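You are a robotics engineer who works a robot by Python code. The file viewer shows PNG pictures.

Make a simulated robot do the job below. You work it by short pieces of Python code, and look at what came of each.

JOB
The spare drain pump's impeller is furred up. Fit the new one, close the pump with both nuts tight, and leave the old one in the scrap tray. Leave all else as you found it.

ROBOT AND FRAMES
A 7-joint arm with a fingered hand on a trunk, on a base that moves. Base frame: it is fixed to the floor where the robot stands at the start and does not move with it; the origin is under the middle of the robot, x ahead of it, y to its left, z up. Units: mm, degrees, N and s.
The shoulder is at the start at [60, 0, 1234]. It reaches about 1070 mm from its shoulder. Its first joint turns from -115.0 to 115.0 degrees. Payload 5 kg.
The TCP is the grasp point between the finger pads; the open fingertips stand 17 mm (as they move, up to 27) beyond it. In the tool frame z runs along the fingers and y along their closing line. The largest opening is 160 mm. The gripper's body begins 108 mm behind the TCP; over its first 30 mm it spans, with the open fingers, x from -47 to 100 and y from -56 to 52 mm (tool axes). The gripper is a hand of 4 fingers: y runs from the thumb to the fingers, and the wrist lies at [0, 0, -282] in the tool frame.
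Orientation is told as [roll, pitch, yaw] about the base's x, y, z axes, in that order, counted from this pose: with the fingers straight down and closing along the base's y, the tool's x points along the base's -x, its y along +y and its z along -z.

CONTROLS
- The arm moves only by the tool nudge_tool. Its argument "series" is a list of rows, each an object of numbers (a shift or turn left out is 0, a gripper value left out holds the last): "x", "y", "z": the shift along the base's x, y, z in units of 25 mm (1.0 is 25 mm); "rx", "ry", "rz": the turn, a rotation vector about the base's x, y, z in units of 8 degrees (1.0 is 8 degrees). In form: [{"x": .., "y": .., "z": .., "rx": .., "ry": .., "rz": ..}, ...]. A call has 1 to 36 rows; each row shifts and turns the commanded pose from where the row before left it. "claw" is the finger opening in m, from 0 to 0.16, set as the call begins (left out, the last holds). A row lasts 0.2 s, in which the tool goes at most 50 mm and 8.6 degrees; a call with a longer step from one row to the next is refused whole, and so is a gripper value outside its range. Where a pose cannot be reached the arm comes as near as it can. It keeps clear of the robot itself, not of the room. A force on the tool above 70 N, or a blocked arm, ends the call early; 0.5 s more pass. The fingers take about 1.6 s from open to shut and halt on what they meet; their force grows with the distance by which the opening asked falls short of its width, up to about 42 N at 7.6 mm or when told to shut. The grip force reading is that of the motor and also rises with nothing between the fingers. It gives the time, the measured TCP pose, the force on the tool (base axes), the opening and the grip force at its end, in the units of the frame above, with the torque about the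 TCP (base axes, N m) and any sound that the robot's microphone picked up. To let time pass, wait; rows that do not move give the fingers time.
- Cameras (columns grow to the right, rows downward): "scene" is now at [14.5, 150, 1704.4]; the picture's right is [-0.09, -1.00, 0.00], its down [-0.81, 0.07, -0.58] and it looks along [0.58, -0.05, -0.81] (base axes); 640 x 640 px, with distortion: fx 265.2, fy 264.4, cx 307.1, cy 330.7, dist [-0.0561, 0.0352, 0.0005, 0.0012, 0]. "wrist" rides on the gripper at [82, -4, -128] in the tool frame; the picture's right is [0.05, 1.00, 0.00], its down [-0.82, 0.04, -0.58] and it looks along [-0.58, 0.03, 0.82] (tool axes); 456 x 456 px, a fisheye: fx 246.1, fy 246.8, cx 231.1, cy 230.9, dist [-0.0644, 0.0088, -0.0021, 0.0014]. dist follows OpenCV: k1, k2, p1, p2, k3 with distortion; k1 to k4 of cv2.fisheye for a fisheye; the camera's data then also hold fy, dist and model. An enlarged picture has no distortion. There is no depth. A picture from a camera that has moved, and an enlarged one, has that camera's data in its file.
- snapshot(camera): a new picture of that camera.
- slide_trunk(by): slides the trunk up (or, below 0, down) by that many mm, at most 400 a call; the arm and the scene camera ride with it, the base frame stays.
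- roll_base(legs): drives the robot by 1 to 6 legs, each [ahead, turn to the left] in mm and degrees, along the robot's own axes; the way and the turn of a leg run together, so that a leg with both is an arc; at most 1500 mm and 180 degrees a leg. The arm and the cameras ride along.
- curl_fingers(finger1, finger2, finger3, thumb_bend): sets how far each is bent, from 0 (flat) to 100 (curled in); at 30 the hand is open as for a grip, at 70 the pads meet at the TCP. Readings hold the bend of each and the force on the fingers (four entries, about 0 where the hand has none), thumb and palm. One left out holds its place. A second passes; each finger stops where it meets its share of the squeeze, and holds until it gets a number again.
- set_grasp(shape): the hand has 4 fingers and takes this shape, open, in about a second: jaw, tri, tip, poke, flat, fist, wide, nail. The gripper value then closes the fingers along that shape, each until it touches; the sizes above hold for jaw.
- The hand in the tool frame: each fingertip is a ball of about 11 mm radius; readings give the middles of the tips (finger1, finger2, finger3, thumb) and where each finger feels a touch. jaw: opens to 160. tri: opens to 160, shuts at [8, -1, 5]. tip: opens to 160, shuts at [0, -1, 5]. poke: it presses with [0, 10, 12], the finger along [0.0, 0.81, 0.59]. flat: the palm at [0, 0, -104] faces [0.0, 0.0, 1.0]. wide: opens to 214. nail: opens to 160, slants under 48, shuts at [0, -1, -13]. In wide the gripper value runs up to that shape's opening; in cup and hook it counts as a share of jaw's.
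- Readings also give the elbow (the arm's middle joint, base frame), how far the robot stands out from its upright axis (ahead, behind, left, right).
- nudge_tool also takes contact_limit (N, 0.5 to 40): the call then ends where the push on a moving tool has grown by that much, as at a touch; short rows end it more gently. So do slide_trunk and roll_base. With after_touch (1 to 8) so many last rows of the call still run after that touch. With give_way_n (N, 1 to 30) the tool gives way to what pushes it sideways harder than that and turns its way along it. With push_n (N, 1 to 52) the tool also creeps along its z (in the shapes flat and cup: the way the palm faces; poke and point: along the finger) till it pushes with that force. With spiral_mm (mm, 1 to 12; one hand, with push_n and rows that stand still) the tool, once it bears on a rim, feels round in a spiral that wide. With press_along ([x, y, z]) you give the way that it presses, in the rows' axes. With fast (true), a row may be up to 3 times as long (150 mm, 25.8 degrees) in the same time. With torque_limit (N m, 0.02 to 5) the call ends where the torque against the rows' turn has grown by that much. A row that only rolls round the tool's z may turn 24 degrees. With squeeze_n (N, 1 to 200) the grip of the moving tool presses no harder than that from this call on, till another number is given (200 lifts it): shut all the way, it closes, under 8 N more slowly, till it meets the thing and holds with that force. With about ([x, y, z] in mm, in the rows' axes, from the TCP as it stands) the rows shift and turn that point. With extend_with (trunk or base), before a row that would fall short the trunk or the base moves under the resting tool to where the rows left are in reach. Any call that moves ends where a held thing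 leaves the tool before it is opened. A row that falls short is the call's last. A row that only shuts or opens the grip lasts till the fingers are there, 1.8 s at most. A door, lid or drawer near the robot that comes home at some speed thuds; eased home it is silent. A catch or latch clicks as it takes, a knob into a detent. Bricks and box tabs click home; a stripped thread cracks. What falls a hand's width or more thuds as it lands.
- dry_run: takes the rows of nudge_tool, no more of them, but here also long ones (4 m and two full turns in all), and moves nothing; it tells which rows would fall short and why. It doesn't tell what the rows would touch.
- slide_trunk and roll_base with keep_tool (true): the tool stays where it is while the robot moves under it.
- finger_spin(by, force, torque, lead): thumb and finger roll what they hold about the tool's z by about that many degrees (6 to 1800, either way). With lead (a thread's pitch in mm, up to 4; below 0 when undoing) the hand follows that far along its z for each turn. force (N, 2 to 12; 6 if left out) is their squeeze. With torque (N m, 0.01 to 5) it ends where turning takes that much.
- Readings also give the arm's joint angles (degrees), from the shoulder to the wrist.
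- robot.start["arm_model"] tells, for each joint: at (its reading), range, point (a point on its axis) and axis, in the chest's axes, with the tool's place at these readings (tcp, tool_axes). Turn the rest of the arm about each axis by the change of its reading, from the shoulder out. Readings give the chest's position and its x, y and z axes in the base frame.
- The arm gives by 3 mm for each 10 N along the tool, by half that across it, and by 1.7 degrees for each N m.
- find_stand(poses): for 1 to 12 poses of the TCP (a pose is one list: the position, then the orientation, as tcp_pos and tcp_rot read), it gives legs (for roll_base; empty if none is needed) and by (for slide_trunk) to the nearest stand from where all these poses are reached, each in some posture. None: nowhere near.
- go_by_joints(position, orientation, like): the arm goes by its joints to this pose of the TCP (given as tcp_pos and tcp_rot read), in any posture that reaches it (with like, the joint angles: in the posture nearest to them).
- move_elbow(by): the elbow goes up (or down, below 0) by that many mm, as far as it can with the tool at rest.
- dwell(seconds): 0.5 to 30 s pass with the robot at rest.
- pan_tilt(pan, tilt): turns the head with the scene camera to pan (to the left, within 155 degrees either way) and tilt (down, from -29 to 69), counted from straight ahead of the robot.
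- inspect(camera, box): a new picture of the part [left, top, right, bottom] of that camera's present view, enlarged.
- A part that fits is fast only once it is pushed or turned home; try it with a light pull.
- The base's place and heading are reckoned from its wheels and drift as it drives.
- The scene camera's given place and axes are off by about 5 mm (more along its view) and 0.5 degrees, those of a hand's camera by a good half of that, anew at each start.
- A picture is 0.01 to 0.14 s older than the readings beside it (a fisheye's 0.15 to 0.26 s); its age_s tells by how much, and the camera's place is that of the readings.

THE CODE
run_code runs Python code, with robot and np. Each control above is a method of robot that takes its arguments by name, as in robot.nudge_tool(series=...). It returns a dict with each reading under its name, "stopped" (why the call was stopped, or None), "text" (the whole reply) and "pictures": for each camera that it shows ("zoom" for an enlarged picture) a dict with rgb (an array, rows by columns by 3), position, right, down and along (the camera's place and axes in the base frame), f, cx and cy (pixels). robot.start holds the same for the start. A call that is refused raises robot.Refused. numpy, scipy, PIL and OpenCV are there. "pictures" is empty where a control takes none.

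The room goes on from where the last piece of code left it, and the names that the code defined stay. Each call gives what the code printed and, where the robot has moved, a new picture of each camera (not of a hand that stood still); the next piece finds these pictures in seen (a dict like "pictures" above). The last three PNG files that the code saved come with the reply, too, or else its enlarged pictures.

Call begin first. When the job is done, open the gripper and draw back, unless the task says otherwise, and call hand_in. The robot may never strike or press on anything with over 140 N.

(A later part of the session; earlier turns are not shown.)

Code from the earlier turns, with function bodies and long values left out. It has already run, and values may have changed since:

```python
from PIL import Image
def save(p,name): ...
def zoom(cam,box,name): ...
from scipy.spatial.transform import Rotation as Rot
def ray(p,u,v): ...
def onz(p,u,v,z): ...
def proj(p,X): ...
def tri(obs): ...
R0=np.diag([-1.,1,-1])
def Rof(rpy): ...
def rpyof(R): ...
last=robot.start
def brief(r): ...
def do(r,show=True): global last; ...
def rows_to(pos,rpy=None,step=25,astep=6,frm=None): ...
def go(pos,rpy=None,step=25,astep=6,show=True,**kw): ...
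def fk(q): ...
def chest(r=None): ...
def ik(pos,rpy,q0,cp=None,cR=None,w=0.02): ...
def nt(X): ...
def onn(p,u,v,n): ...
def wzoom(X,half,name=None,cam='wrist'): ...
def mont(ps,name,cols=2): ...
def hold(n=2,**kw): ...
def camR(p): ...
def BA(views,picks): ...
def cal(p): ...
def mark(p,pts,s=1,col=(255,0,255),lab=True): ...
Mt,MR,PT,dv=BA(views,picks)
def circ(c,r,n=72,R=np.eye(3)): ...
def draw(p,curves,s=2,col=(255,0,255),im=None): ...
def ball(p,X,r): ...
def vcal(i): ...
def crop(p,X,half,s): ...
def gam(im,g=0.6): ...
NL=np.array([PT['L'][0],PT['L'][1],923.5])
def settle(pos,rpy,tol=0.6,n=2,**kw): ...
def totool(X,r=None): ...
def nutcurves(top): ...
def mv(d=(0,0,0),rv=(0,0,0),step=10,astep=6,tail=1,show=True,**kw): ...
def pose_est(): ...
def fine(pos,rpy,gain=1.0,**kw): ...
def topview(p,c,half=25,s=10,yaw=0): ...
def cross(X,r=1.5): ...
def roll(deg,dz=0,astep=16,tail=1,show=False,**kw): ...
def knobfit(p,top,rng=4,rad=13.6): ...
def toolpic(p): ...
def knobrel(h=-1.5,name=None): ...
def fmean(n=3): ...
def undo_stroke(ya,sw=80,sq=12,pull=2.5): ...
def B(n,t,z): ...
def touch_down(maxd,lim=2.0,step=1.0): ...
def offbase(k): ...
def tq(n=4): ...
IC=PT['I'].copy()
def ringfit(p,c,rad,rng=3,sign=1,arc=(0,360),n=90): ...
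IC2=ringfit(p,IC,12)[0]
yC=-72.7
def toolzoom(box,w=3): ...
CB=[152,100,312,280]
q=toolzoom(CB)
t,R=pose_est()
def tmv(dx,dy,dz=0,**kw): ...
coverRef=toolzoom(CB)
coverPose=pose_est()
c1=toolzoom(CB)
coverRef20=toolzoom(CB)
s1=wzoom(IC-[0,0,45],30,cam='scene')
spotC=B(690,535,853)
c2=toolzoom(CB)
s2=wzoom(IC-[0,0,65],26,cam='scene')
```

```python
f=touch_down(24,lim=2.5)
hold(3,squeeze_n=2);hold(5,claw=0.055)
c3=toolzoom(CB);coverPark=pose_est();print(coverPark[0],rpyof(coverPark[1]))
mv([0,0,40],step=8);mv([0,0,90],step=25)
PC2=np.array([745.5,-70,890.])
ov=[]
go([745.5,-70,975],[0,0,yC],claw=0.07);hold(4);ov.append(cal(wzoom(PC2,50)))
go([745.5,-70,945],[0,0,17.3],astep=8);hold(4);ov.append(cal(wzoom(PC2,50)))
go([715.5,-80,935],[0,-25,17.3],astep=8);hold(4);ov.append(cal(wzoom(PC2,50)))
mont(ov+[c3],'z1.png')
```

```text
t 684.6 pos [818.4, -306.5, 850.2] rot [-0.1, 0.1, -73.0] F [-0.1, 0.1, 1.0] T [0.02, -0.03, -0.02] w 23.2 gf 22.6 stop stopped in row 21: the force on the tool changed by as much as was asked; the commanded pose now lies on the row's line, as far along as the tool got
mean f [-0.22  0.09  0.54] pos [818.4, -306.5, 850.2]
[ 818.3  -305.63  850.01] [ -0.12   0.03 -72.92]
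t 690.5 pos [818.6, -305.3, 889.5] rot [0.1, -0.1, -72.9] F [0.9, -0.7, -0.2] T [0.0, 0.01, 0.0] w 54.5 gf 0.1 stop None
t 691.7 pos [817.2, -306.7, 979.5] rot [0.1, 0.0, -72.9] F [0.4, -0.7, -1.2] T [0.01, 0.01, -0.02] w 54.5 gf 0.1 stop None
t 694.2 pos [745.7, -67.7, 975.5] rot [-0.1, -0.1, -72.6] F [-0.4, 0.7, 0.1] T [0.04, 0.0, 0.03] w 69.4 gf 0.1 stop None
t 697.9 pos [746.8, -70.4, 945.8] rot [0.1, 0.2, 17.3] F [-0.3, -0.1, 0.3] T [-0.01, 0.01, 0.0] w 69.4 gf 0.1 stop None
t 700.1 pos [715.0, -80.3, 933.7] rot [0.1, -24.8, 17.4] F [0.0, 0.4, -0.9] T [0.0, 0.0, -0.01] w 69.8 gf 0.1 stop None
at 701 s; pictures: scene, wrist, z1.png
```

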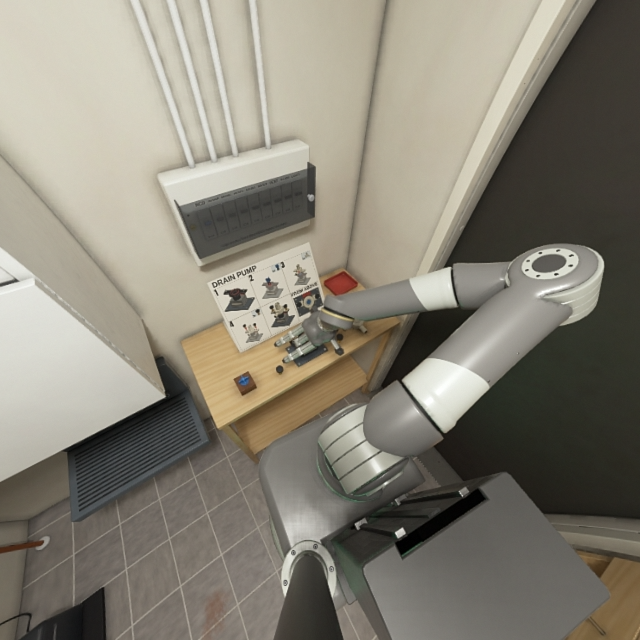

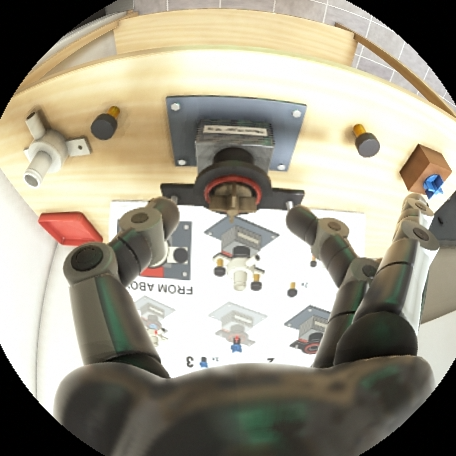

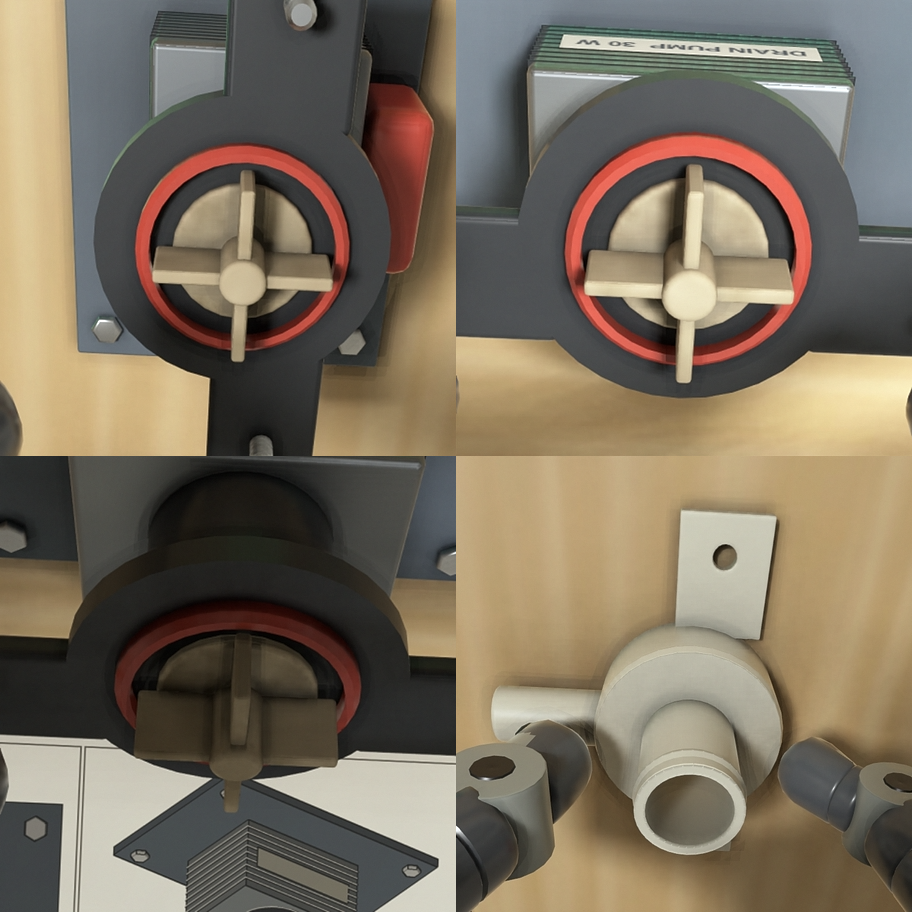

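```python
for n,ps in dict(hub=[(242,283),(233,298),(233,309)],vF=[(152,277),(238,192),(239,286)],vB=[(332,285),(227,381),(231,356)],vL=[(247,184),(337,297),(337,309)],vR=[(237,360),(130,289),(134,301)]).items():
    X,e=tri([(v,*u) for v,u in zip(ov,ps)]);print(n,X,nt(X),e)
HC=np.array([745.5,-70,0.])
ims=[]
for v in ov:
    q=dict(v);q['rgb']=gam(v['rgb'])
    ims.append(draw(q,[circ(HC+[0,0,902],5),circ(HC+[0,0,886],15),circ(HC+[0,0,884.5],23),circ(HC+[0,0,882],34)],s=1.5))
mont(ims,'z1.png',3)
```

```text
hub [747.07 -69.34 901.71] [692.66 288.36 901.71] [0.5  0.22 0.63]
vF [727.87 -74.62 907.85] [672.75 287.7  907.85] [2.72 2.98 2.77]
vB [765.27 -63.41 900.26] [711.79 288.12 900.26] [0.38 0.59 0.47]
vL [740.98 -50.29 900.14] [692.5  268.37 900.14] [1.18 0.72 1.01]
vR [752.61 -87.43 900.79] [692.56 307.28 900.79] [0.57 0.45 0.69]
at 701 s; pictures: none, as the robot has not moved
```

```python
HC=np.array([746.6,-69.5,0.])
ims=[]
for v in ov:
    q=dict(v);q['rgb']=gam(v['rgb'])
    ims.append(draw(q,[circ(HC+[0,0,902],5),circ(HC+[0,0,886],15),circ(HC+[0,0,884.5],23),circ(HC+[0,0,882],34)],s=1))
mont(ims,'z1.png',3)
```

```text
at 701 s; pictures: z1.png
```

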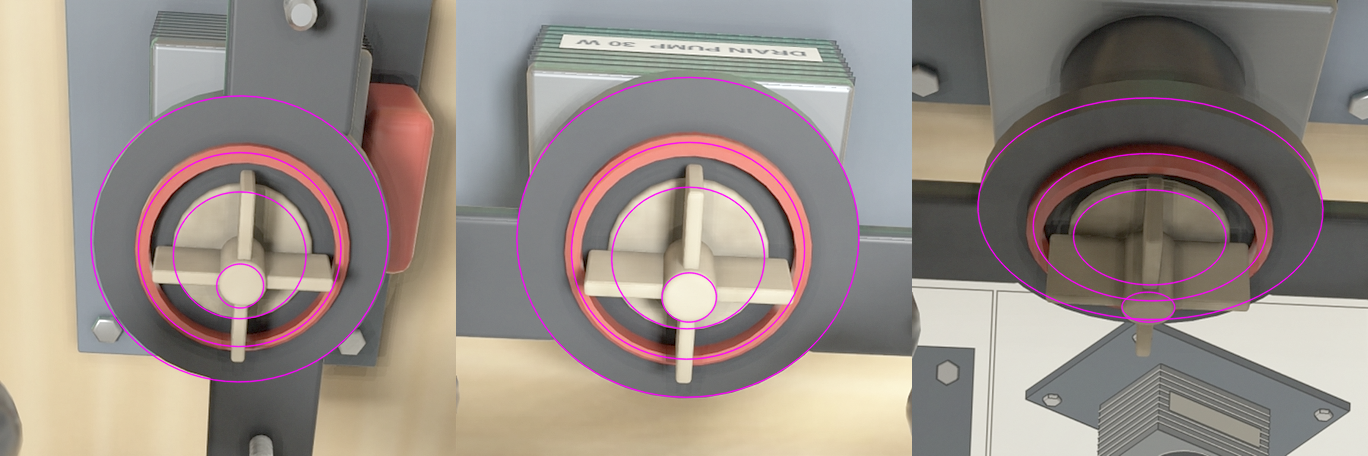

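```python
yI=-27.7
HC=np.array([746.6,-69.5,0.])
go([HC[0],HC[1],950],[0,0,yI],astep=6,claw=0.026);hold(3)
fine([HC[0],HC[1],925],[0,0,yI],contact_limit=3);hold(3)
IB=[172,146,292,266]
q=toolzoom(IB);t,R=pose_est();print(t,rpyof(R),last['fingertips'])
def rel(X): return R0@R.T@(np.array(X)-t)
c,sc=ringfit(q,rel(HC+[0,0,882]),34,sign=1,arc=(100,260));print(c,sc)
Image.fromarray(draw(q,[circ(rel(HC+[0,0,902]),5),circ(rel(HC+[0,0,884]),15.5),circ(rel(HC+[0,0,882]),34),circ(rel(HC+[0,0,882]),25)])).save('z1.png')
s=wzoom(HC+[0,0,895],20,'z2.png',cam='scene')
```

```text
t 703.3 pos [745.8, -67.7, 949.6] rot [-0.3, 0.0, -27.6] F [-0.9, 0.1, -0.4] T [-0.03, 0.01, 0.03] w 27.6 gf 0.1 stop None
t 705.5 pos [748.4, -71.0, 924.2] rot [-0.2, -0.2, -27.6] F [0.3, -0.5, 0.3] T [-0.02, 0.0, 0.02] w 27.6 gf 0.0 stop None
[747.97 -70.24 924.36] [ -0.07  -0.21 -27.54] [[30.3, 123.9, -15.6], [0.6, 23.8, 6.7], [-29.6, 122.2, -11.6], [-0.1, -25.9, 4.0]]
[ -2.61  -0.22 -42.35] 24.162476
at 707 s; pictures: scene, wrist, z1.png, z2.png
```

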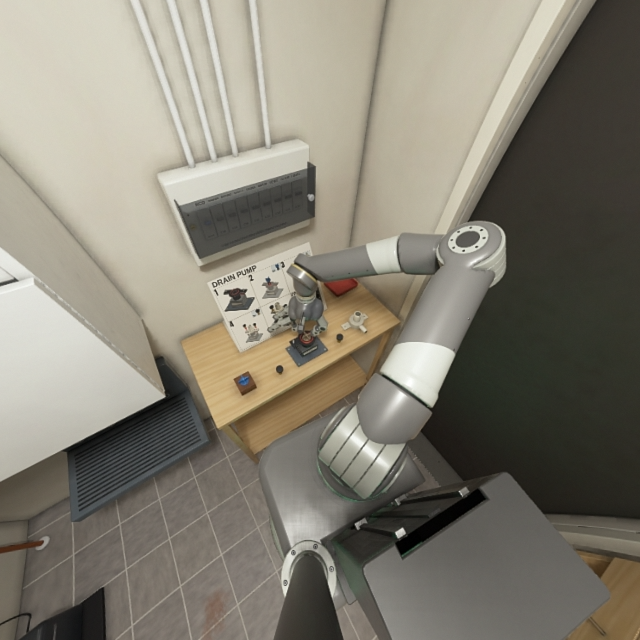

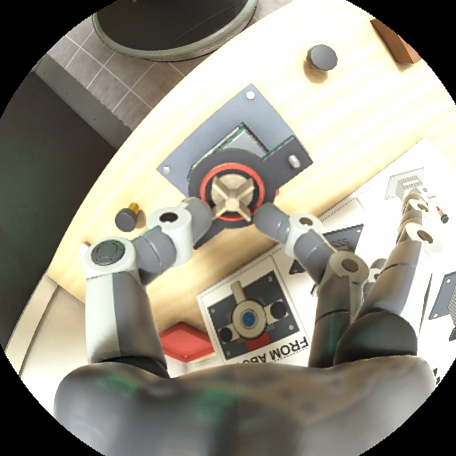

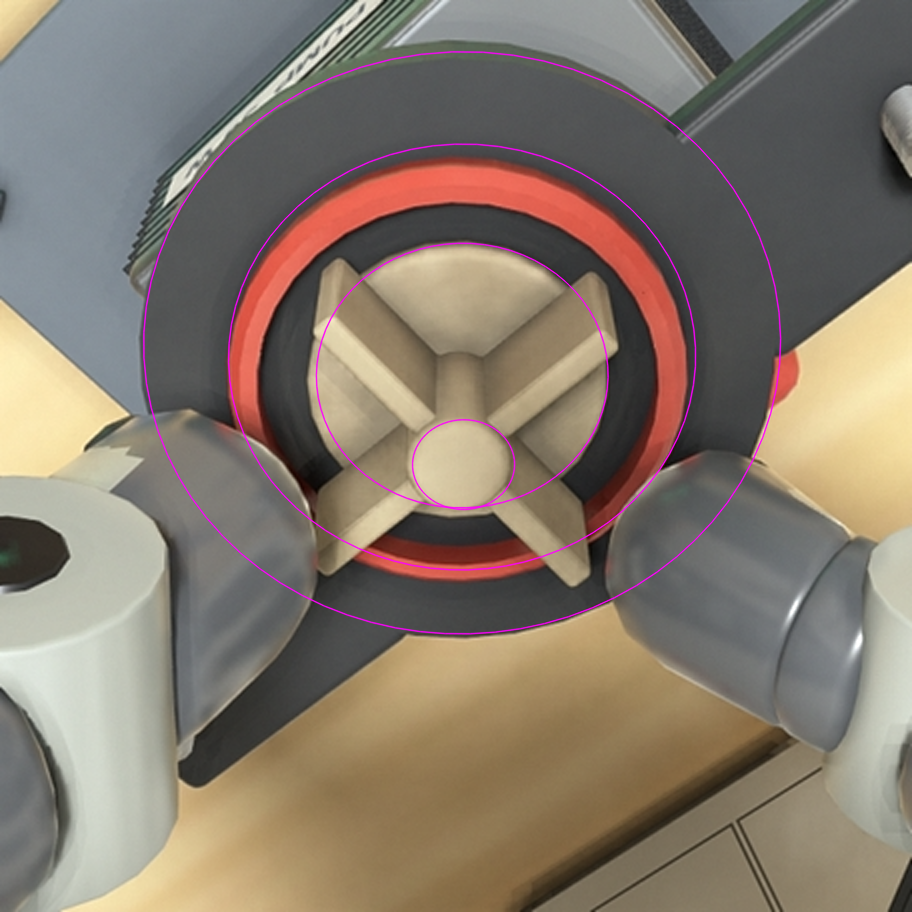

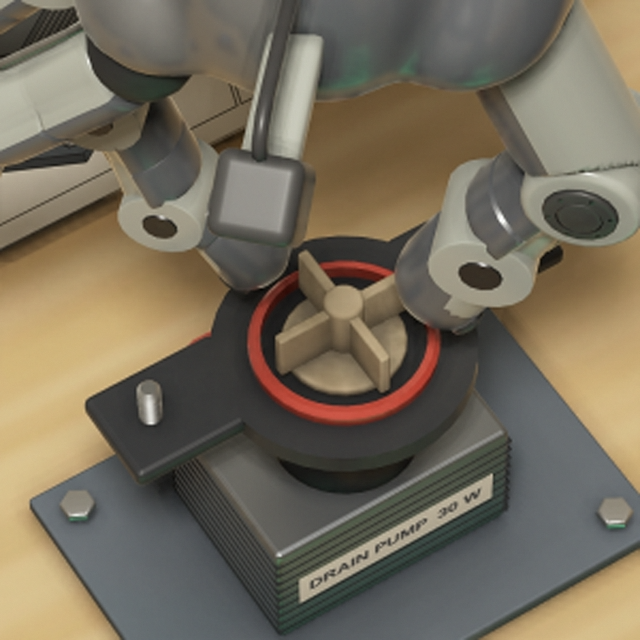

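```python
print(rel(HC+[0,0,890]))
tmv(-1.4,-0.4)
f=touch_down(24,lim=1.8)
print(last['touch'] if 'touch' in last else None,last['finger forces'])
q=toolzoom(IB);t,R=pose_est();print(t)
Image.fromarray(draw(q,[circ(rel(HC+[0,0,902]),5),circ(rel(HC+[0,0,884]),15.5),circ(rel(HC+[0,0,882]),34)])).save('z1.png')
s=wzoom(HC+[0,0,895],20,'z2.png',cam='scene')
```

```text
[ -1.68   0.07 -34.35]
t 707.3 pos [747.0, -70.1, 924.5] rot [-0.1, -0.2, -27.6] F [0.4, -0.4, -0.1] T [-0.03, -0.03, 0.0] w 27.6 gf 0.1 stop None
t 711.8 pos [747.2, -70.7, 907.9] rot [-0.1, -0.3, -27.6] F [0.5, 0.9, 1.3] T [0.03, 0.01, -0.01] w 26.6 gf 0.0 stop stopped in row 20: the force on the tool changed by as much as was asked; the commanded pose now lies on the row's line, as far along as the tool got
mean f [0.43 0.37 1.56] pos [747.2, -70.6, 907.9]
[None, [1.6, 21.7, 19.0], None, None] [0.0, 1.9, 0.0, 0.0, 0.1, 0.0]
[746.68 -70.13 908.04]
at 713 s; pictures: scene, wrist, z1.png, z2.png
```

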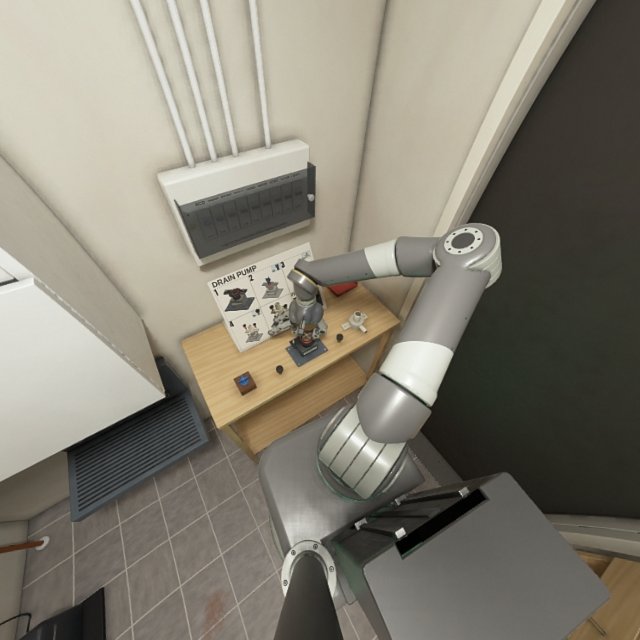

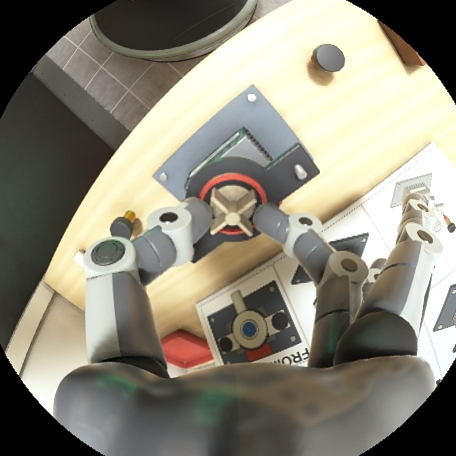

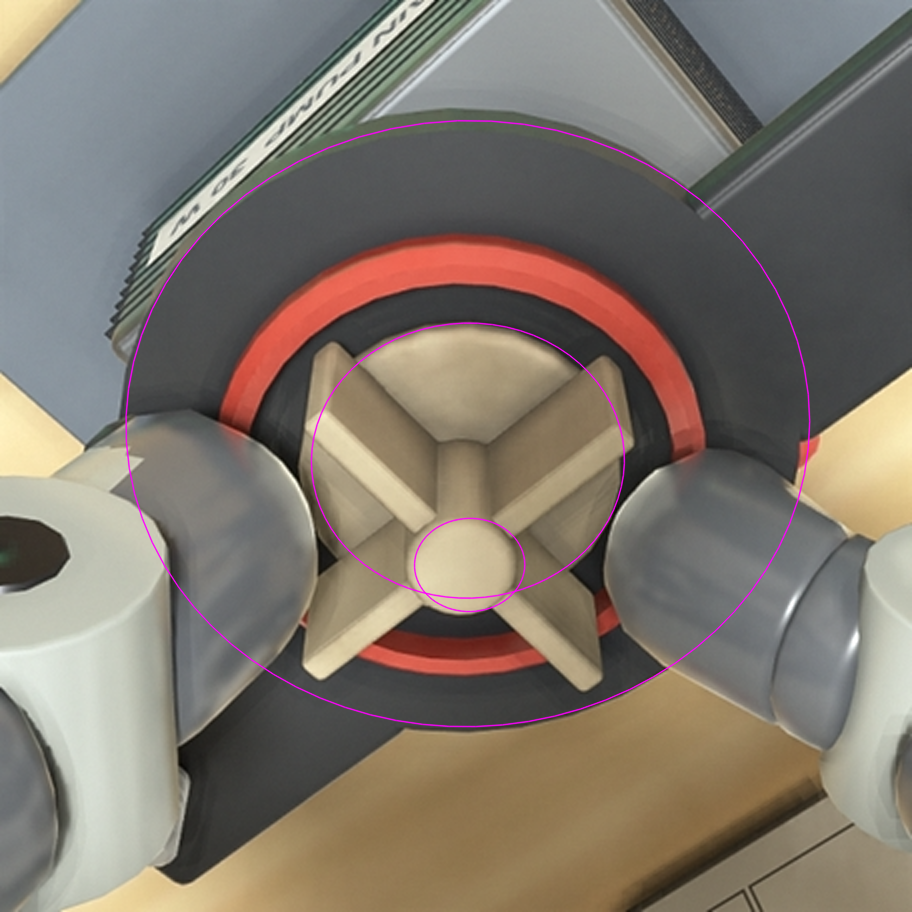

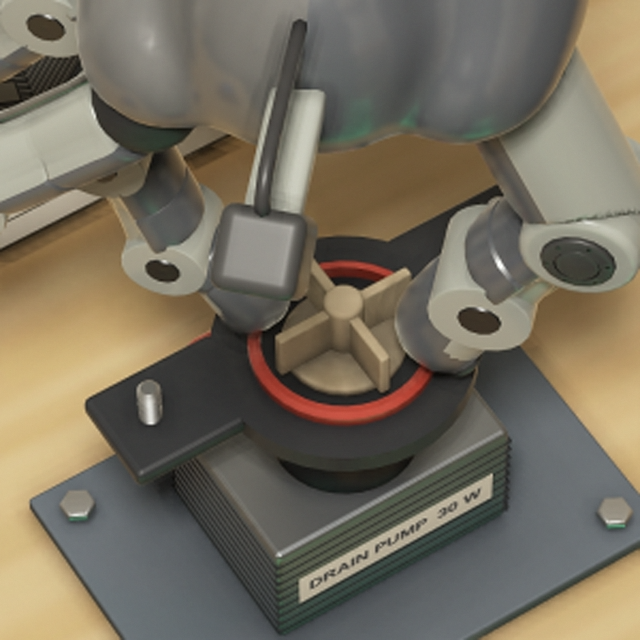

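```python
mv([0,0,0.8])
do(robot.nudge_tool(series=[{}],claw=0.0,squeeze_n=14));print(fmean(4),last['touch'],last['fingertips'],last['finger forces'])
i0=toolzoom(IB);impPose=pose_est();print(impPose[0],rpyof(impPose[1]))
for i in range(4):
    mv([0,0,1.5],tail=3);print(last['mean force'],last['touch'])
i1=toolzoom(IB)
mont([i0,i1],'z1.png')
s=wzoom(HC+[0,0,895],20,'z2.png',cam='scene')
```

```text
t 713.6 pos [747.0, -70.8, 907.8] rot [-0.1, -0.2, -27.6] F [0.6, 0.2, 1.2] T [-0.02, 0.01, 0.02] w 27.6 gf 0.1 stop None
t 715.1 pos [747.0, -70.9, 907.8] rot [-0.2, -0.2, -27.6] F [-1.3, 0.3, 0.2] T [0.03, 0.01, -0.01] w 10.5 gf 10.2 stop None
[ 0.04  0.24 -0.11] [None, [-0.7, 6.4, 5.8], None, [-0.5, -10.3, 3.6]] [[29.6, 96.0, 4.5], [0.0, 12.7, 5.5], [-30.1, 96.9, 3.9], [-0.3, -17.8, 3.4]] [0.0, 11.3, 0.0, 0.1, 11.2, 0.1]
[746.6  -70.31 908.03] [ -0.14  -0.16 -27.53]
t 717.7 pos [746.4, -69.2, 909.4] rot [-0.1, -0.2, -27.6] F [-0.1, 0.1, 0.5] T [0.02, 0.0, 0.04] w 9.8 gf 14.1 stop None
[0.32, 0.15, -0.09] [None, [-0.2, 6.8, 5.3], None, [0.4, -10.3, 4.0]]
t 718.6 pos [746.6, -70.8, 911.4] rot [-0.1, -0.2, -27.6] F [0.0, 0.0, -0.9] T [0.03, -0.04, 0.03] w 9.8 gf 14.5 stop None
[-0.07, 0.37, -0.74] [None, [-0.3, 6.9, 5.2], None, [0.0, -10.3, 3.2]]
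t 719.5 pos [746.7, -69.9, 911.5] rot [-0.1, -0.2, -27.6] F [-0.1, 1.3, -0.6] T [0.0, -0.03, -0.02] w 9.8 gf 14.4 stop None
[0.09, -0.34, -0.3] [None, [-0.1, 7.4, 5.2], None, [-0.7, -9.9, 4.5]]
t 720.4 pos [746.6, -70.2, 913.8] rot [-0.1, -0.2, -27.6] F [-0.7, -0.2, -1.0] T [0.02, 0.01, -0.01] w 9.8 gf 14.2 stop None
[0.06, 0.53, -0.39] [None, [-0.5, 6.8, 5.9], None, [-0.3, -9.5, 4.4]]
at 721 s; pictures: scene, wrist, z1.png, z2.png
```

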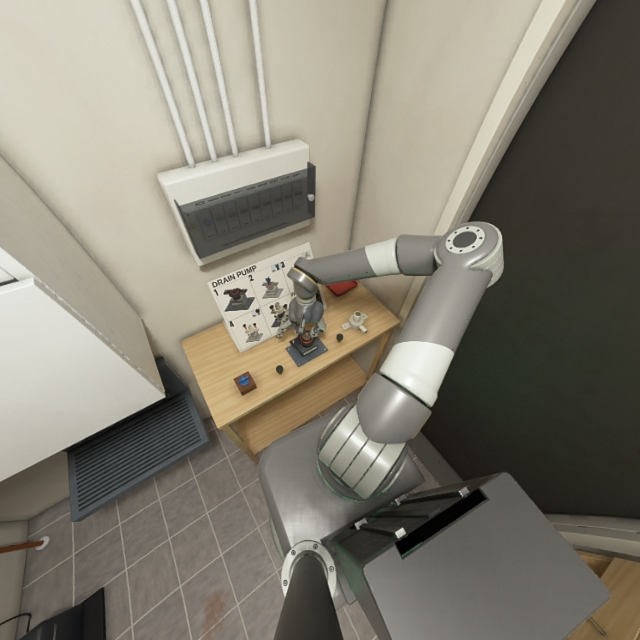

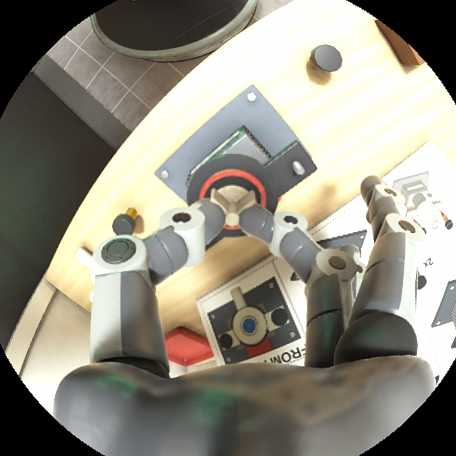

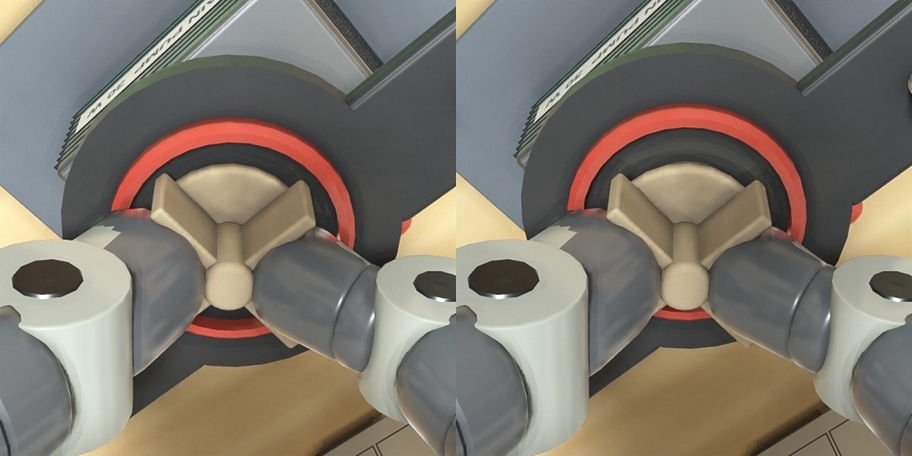

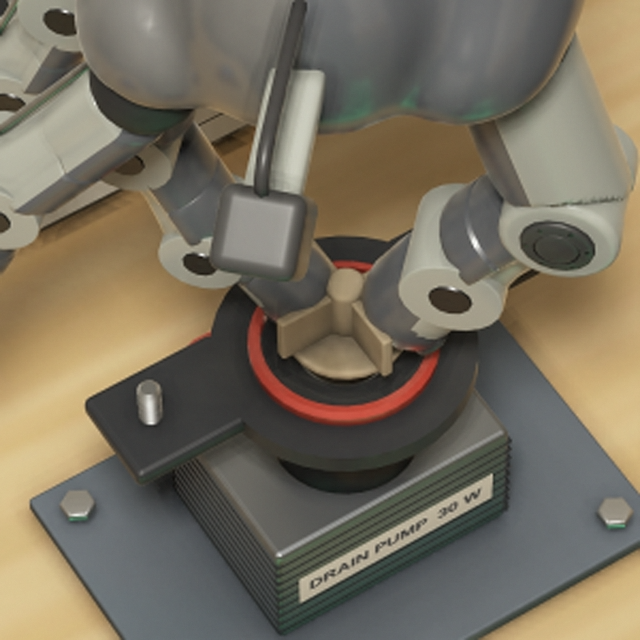

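```python
mv([0,0,24],step=2,contact_limit=5);print(fmean(3))
s1=wzoom(HC+[0,0,900],22,cam='scene')
mv([0,0,30],step=3,contact_limit=5);print(fmean(3))
s2=wzoom(HC+[0,0,915],22,cam='scene')
i2=toolzoom([162,116,302,256])
mont([s1,s2],'z1.png');save(i2,'z2.png')
s3=wzoom(B(890,570,820),50,'z3.png',cam='scene')
```

```text
t 724.0 pos [745.7, -70.2, 938.6] rot [-0.1, -0.2, -27.6] F [-1.0, -0.3, -0.1] T [0.0, 0.0, 0.0] w 9.8 gf 13.8 stop None
[-0.15  0.01 -0.64]
t 727.1 pos [746.1, -69.6, 968.2] rot [-0.1, -0.3, -27.6] F [-0.3, -0.5, -1.1] T [0.0, -0.01, -0.02] w 9.8 gf 14.0 stop None
[-0.32  0.24 -0.56]
at 729 s; pictures: scene, wrist, z1.png, z2.png, z3.png
```

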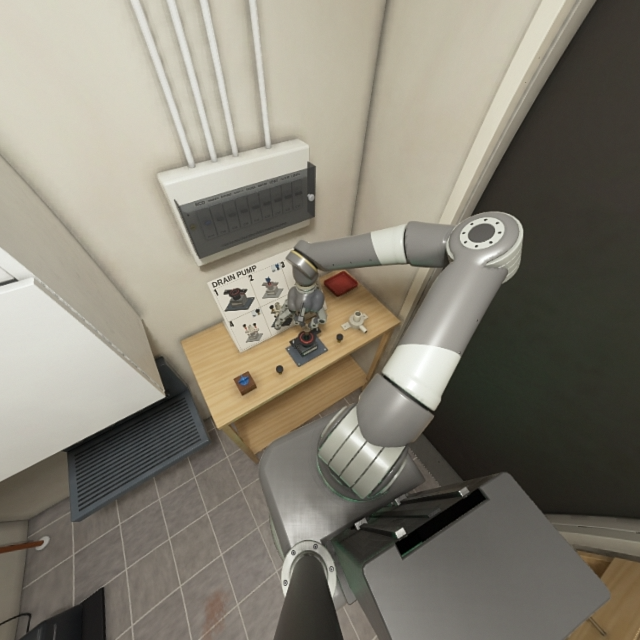

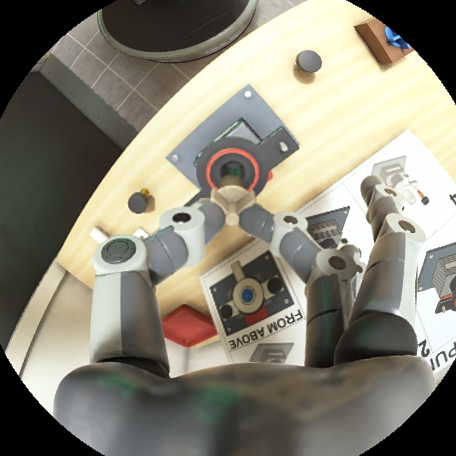

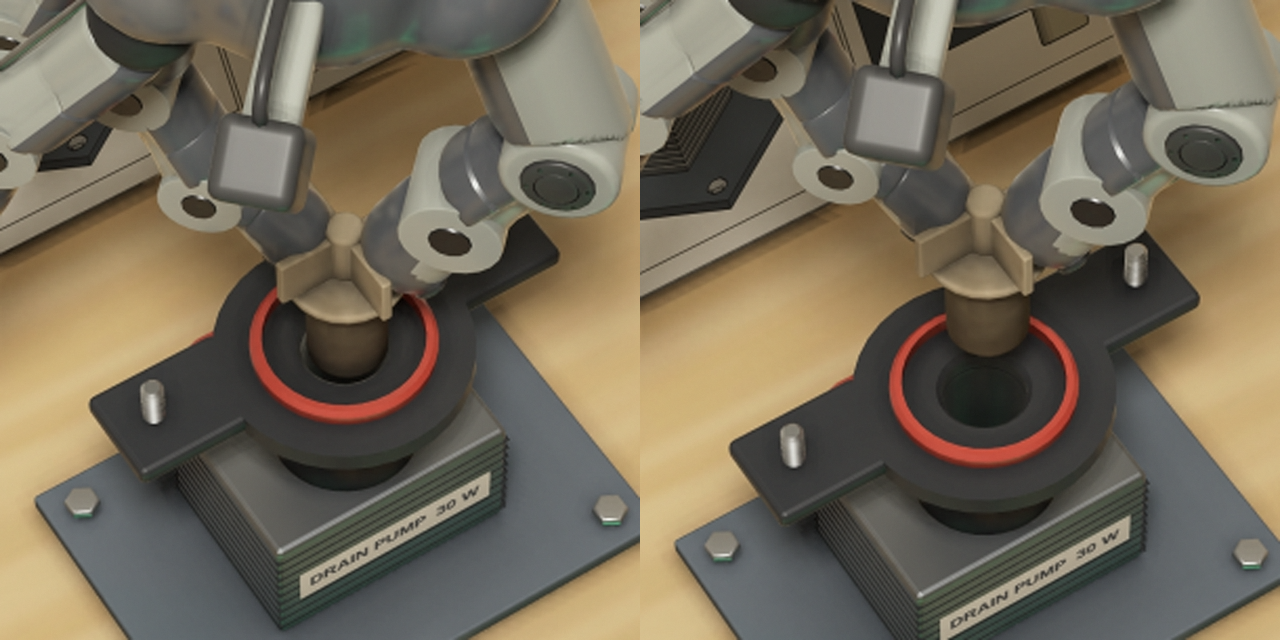

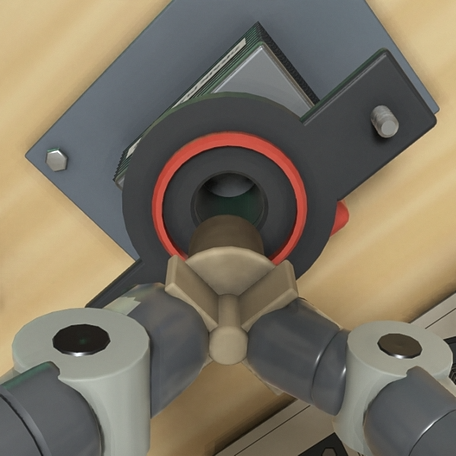

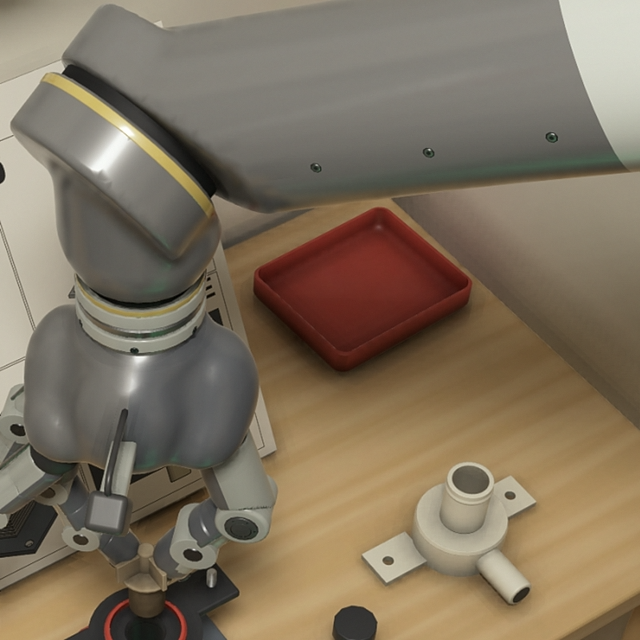

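```python
for n,(u,v,z) in dict(holeL=(388,560,803.5),holeR=(511,495,803.5),inlet=(470,478,862),trFL=(343,366,816),trFR=(474,281,816),trBR=(380,207,816),trBL=(253,271,816),cardBR=(276,453,798.5),tabBR=(392,199,798.5),tabR=(638,428,798.5),tabB=(225,246,798.5)).items():
    print(n,nt(onz(s3,u,v,z)))
print('card top right',[nt(onz(s3,163,22,z)) for z in (1020,1040,1060)])
tg=B(900,610,858)
def tilt_pose(yaw,tilt,az):
    ax=np.array([np.sin(np.radians(az)),-np.cos(np.radians(az)),0])
    return rpyof(Rot.from_rotvec(np.radians(tilt)*ax).as_matrix()@Rof([0,0,yaw]))
cp,cR=chest()
for yaw in (-73,17,45,60,107):
  for tilt in (15,20):
    rp=tilt_pose(yaw,tilt,-19);Rr=Rof(rp)
    q,e,el=ik(tg,rp,last['joint angles'])
    print('yaw',yaw,'tilt',tilt,'err',round(e,1),q.round(0),'elbow',nt(el).round(0))
    print('    ',{k:nt(tg+Rr@np.array(v)).round(0).tolist() for k,v in dict(f1=[30,124,-14],f3=[-30,124,-14],f1c=[30,95,5],f3c=[-30,95,5],thk=[0,-75,-35],cam=[90,-4,-128],wr=[0,0,-282]).items()})
```

```text
holeL [702.71 491.25 803.5 ]
holeR [702.16 596.92 803.5 ]
inlet [695.95 544.3  862.  ]
trFL [853.54 563.11 816.  ]
trFR [871.49 698.3  816.  ]
trBR [975.44 688.3  816.  ]
trBL [969.43 563.84 816.  ]
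cardBR [823.47 484.48 798.5 ]
tabBR [992.86 715.85 798.5 ]
tabR [704.18 716.66 798.5 ]
tabB [1019.08  572.45  798.5 ]
card top right [array([1024.37,  516.44, 1020.  ]), array([1000.72,  501.12, 1040.  ]), array([ 977.06,  485.8 , 1060.  ])]
yaw -73 tilt 15 err 0.0 [ 52.  86.  62.  49. -94.  69. -30.] elbow [ 483.  438. 1237.]
     {'f1': [1019.0, 577.0, 893.0], 'f3': [1018.0, 636.0, 902.0], 'f1c': [995.0, 580.0, 868.0], 'f3c': [993.0, 639.0, 878.0], 'thk': [819.0, 605.0, 876.0], 'cam': [871.0, 501.0, 967.0], 'wr': [841.0, 567.0, 1130.0]}
yaw -73 tilt 20 err 0.0 [ 56.  85.  62.  58. -98.  61. -20.] elbow [ 461.  453. 1246.]
     {'f1': [1016.0, 575.0, 899.0], 'f3': [1014.0, 634.0, 911.0], 'f1c': [994.0, 579.0, 874.0], 'f3c': [992.0, 638.0, 886.0], 'thk': [818.0, 605.0, 870.0], 'cam': [864.0, 496.0, 959.0], 'wr': [822.0, 553.0, 1123.0]}
yaw 17 tilt 15 err 0.0 [  51.   86.   62.   49.  -93.   68. -120.] elbow [ 484.  437. 1238.]
     {'f1': [870.0, 486.0, 846.0], 'f3': [929.0, 485.0, 859.0], 'f1c': [874.0, 517.0, 832.0], 'f3c': [932.0, 517.0, 845.0], 'thk': [891.0, 679.0, 903.0], 'cam': [785.0, 595.0, 963.0], 'wr': [841.0, 567.0, 1130.0]}
yaw 17 tilt 20 err 0.0 [  55.   84.   60.   58.  -95.   60. -110.] elbow [ 463.  451. 1251.]
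     {'f1': [872.0, 486.0, 838.0], 'f3': [929.0, 485.0, 855.0], 'f1c': [876.0, 519.0, 826.0], 'f3c': [933.0, 517.0, 843.0], 'thk': [888.0, 676.0, 906.0], 'cam': [778.0, 590.0, 954.0], 'wr': [822.0, 553.0, 1123.0]}
yaw 45 tilt 15 err 0.0 [  51.   86.   62.   49.  -93.   68. -148.] elbow [ 484.  437. 1239.]
     {'f1': [816.0, 515.0, 839.0], 'f3': [869.0, 486.0, 846.0], 'f1c': [833.0, 543.0, 828.0], 'f3c': [885.0, 514.0, 834.0], 'thk': [926.0, 670.0, 909.0], 'cam': [796.0, 636.0, 972.0], 'wr': [841.0, 567.0, 1130.0]}
yaw 45 tilt 20 err 0.0 [  55.   84.   60.   58.  -95.   60. -138.] elbow [ 463.  451. 1252.]
     {'f1': [818.0, 516.0, 829.0], 'f3': [870.0, 487.0, 838.0], 'f1c': [835.0, 544.0, 820.0], 'f3c': [887.0, 516.0, 829.0], 'thk': [922.0, 667.0, 914.0], 'cam': [789.0, 631.0, 966.0], 'wr': [822.0, 553.0, 1123.0]}
yaw 60 tilt 15 err 0.0 [  51.   86.   61.   49.  -93.   68. -163.] elbow [ 484.  437. 1239.]
     {'f1': [794.0, 540.0, 839.0], 'f3': [838.0, 499.0, 842.0], 'f1c': [817.0, 563.0, 828.0], 'f3c': [861.0, 522.0, 831.0], 'thk': [942.0, 658.0, 911.0], 'cam': [810.0, 655.0, 978.0], 'wr': [841.0, 567.0, 1130.0]}
yaw 60 tilt 20 err 0.0 [  55.   84.   60.   58.  -95.   60. -153.] elbow [ 463.  451. 1253.]
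     {'f1': [796.0, 541.0, 828.0], 'f3': [840.0, 500.0, 831.0], 'f1c': [820.0, 565.0, 819.0], 'f3c': [863.0, 524.0, 823.0], 'thk': [938.0, 655.0, 916.0], 'cam': [802.0, 649.0, 974.0], 'wr': [822.0, 553.0, 1123.0]}
yaw 107 tilt 15 err 0.0 [  28.   73.   -4.   49. -161.  -50.  -26.] elbow [ 563.  347. 1305.]
     {'f1': [775.0, 639.0, 850.0], 'f3': [776.0, 580.0, 841.0], 'f1c': [808.0, 641.0, 838.0], 'f3c': [809.0, 582.0, 829.0], 'thk': [966.0, 604.0, 908.0], 'cam': [875.0, 679.0, 996.0], 'wr': [841.0, 567.0, 1130.0]}
yaw 107 tilt 20 err 0.0 [  26.   70.   -6.   58. -160.  -38.  -33.] elbow [ 563.  338. 1329.]
     {'f1': [776.0, 639.0, 843.0], 'f3': [778.0, 581.0, 831.0], 'f1c': [809.0, 643.0, 833.0], 'f3c': [811.0, 584.0, 821.0], 'thk': [962.0, 601.0, 912.0], 'cam': [866.0, 672.0, 997.0], 'wr': [822.0, 553.0, 1123.0]}
at 729 s; pictures: none, as the robot has not moved
```

```python
rpT=tilt_pose(5,13,-15)
go(B(692,288,990),[0,0,yI],step=12)
go(B(720,595,990),[0,0,5],step=15);print('elbow',nt(np.array(last['elbow'])))
print(robot.dry_run(series=rows_to(B(893,606,930),rpT,15)+[dict(z=-1)]*3)['text'])
go(B(820,602,960),rpT,step=12,contact_limit=5);print('elbow',nt(np.array(last['elbow'])))
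go(B(893,606,915),rpT,step=12,contact_limit=5);print('elbow',nt(np.array(last['elbow'])),last['joint angles'])
hold(3)
p=cal(wzoom(B(910,619,810),110));
tr=np.array([B(858,554,816),B(858,684,816),B(968,684,816),B(968,554,816),B(858,554,816)])
Image.fromarray(draw(p,[tr,circ(B(905,612,801),10)])).save('z1.png')
s3=wzoom(B(890,590,860),55,'z2.png',cam='scene')
```

```text
t 729.4 pos [746.4, -70.4, 989.8] rot [0.1, 0.4, -27.9] F [0.1, 0.4, -0.4] T [-0.04, 0.01, 0.02] w 9.8 gf 14.0 stop None
t 734.1 pos [864.4, -353.6, 990.5] rot [-0.3, -0.2, 5.1] F [1.1, -0.2, -0.3] T [0.01, 0.04, -0.04] w 9.7 gf 13.8 stop None
elbow [ 354.42  473.2  1370.3 ]
every row is in reach
fingertips at the last pose, as now bent (base frame): [[997.0, -221.0, 837.0], [1033.0, -300.0, 847.0], [1056.0, -216.0, 849.0], [1035.0, -331.0, 852.0]]
t 738.6 pos [961.6, -329.0, 960.2] rot [-4.3, -12.1, 5.5] F [0.6, 0.2, -0.3] T [-0.01, 0.01, 0.04] w 8.4 gf 14.0 stop None
elbow [ 394.16  474.06 1329.9 ]
t 742.5 pos [1032.3, -314.1, 913.4] rot [-4.2, -12.6, 5.3] F [0.1, -0.1, -1.1] T [0.05, -0.03, 0.01] w 8.4 gf 13.9 stop None
elbow [ 471.64  439.85 1267.7 ] [53.1, 80.5, 62.5, 51.5, -89.5, 73.8, -111.3]
at 743 s; pictures: scene, wrist, z1.png, z2.png
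```

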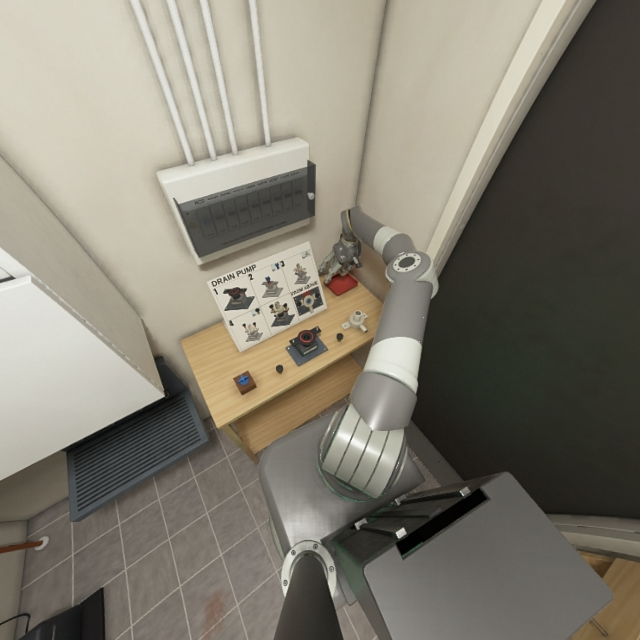

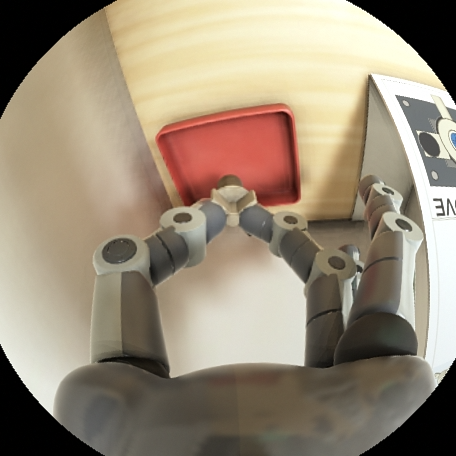

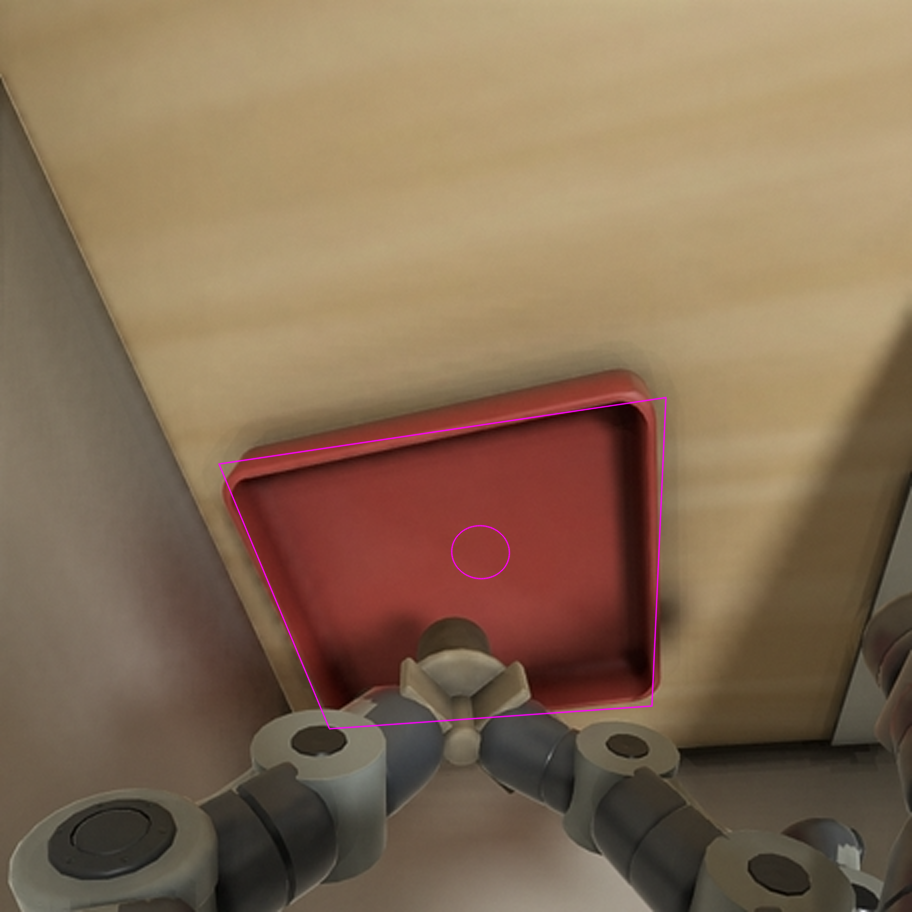

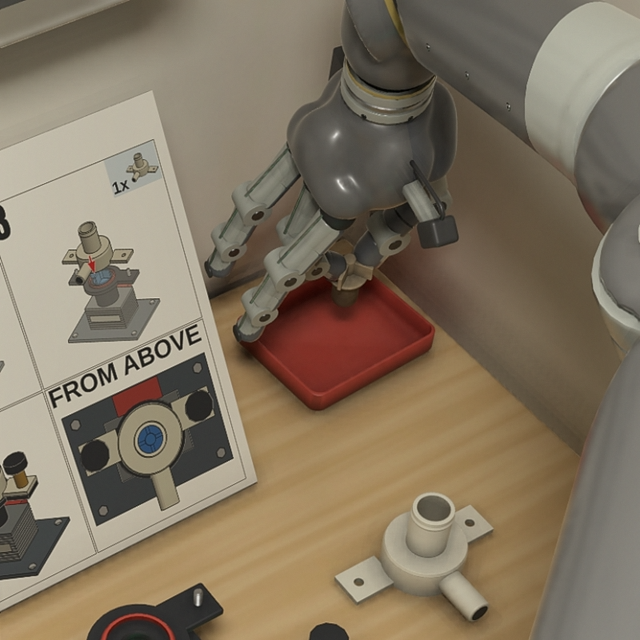

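```python
rpT=tilt_pose(5,7,-15)
print(robot.dry_run(series=rows_to(B(902,612,880),rpT,15)+[dict(z=-1)])['text'])
go(B(902,612,878),rpT,step=8,astep=2,contact_limit=3);print(last['joint angles'])
hold(2)
f=touch_down(30,lim=2)
print(last['touch'],last['finger forces'],last['bend'])
s3=wzoom(B(900,600,840),30,'z2.png',cam='scene')
```

```text
every row is in reach
fingertips at the last pose, as now bent (base frame): [[1006.0, -226.0, 843.0], [1043.0, -303.0, 849.0], [1066.0, -220.0, 850.0], [1045.0, -333.0, 854.0]]
t 745.2 pos [1043.6, -315.0, 879.4] rot [-2.6, -6.4, 5.3] F [0.4, 0.1, -0.8] T [-0.04, 0.0, -0.05] w 8.4 gf 14.0 stop None
[39.8, 88.9, 58.9, 23.5, -86.7, 85.9, -129.4]
t 750.2 pos [1043.5, -316.4, 859.9] rot [-2.7, -6.4, 5.3] F [-0.1, 0.1, 0.0] T [0.03, 0.0, -0.01] w 8.1 gf 14.0 stop stopped in row 20: the force on the tool changed by as much as was asked; the commanded pose now lies on the row's line, as far along as the tool got
mean f [ 0.31 -0.03  0.74] pos [1043.5, -316.5, 860.0]
[None, [-0.3, 7.4, 6.5], None, [-0.2, -9.9, 4.1]] [0.0, 13.2, 0.0, 0.1, 13.5, 0.0] [27.0, 69.0, 27.0, 67.0]
at 751 s; pictures: scene, wrist, z2.png
```

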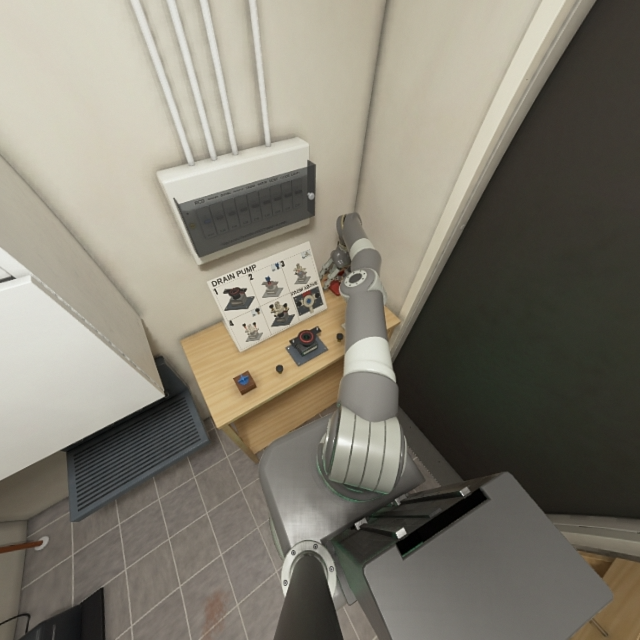

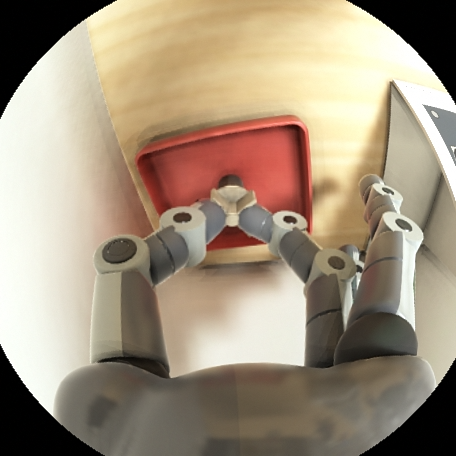

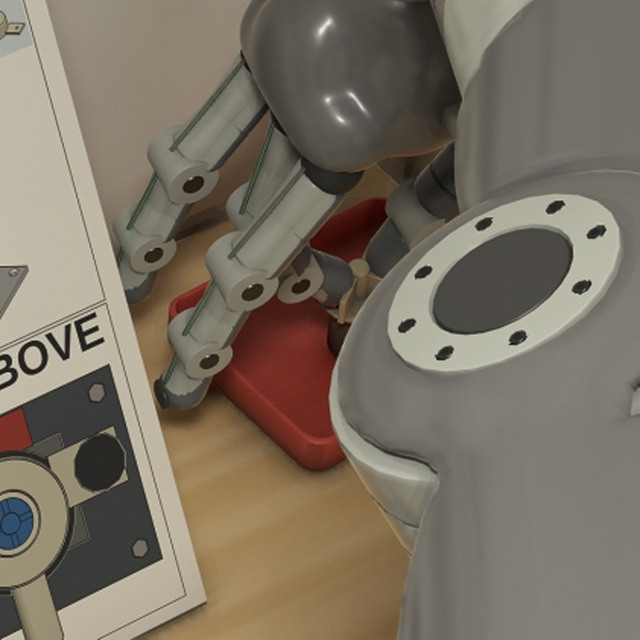

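```python
hold(2,squeeze_n=3)
r=do(robot.curl_fingers(finger2=61,thumb_bend=60));print(r['bend'],r['fingertips'],r['finger forces'])
o1=toolzoom([152,126,312,286])
mv([-4,1,35],step=5,contact_limit=3)
go(B(860,606,940),tilt_pose(5,13,-15),step=10,astep=2,contact_limit=4)
hold(3)
o2=wzoom(B(910,615,820),60)
mont([o1,o2],'z1.png');print(last['bend'])
```

```text
t 753.0 pos [1043.6, -316.5, 859.7] rot [-2.8, -6.4, 5.2] F [0.2, 0.4, 1.0] T [0.01, 0.03, -0.03] w 116.0 gf 0.0 stop None
[20.0, 67.0, 20.0, 65.0] [[29.8, 103.7, -0.2], [0.5, 16.5, 7.3], [-29.4, 102.5, -0.6], [-0.5, -24.2, 4.0]] [0.0, 0.0, 0.0, 0.0, 0.0, 0.0]
t 756.4 pos [1039.6, -314.7, 897.4] rot [-2.4, -6.7, 5.3] F [0.2, 0.7, 0.2] T [-0.01, -0.01, 0.03] w 124.9 gf 0.1 stop None
t 759.1 pos [1000.7, -323.1, 938.4] rot [-4.8, -11.9, 5.6] F [-0.4, 0.3, -0.2] T [0.01, 0.01, -0.02] w 124.9 gf 0.1 stop None
[20.0, 61.0, 20.0, 60.0]
at 760 s; pictures: scene, wrist, z1.png
```

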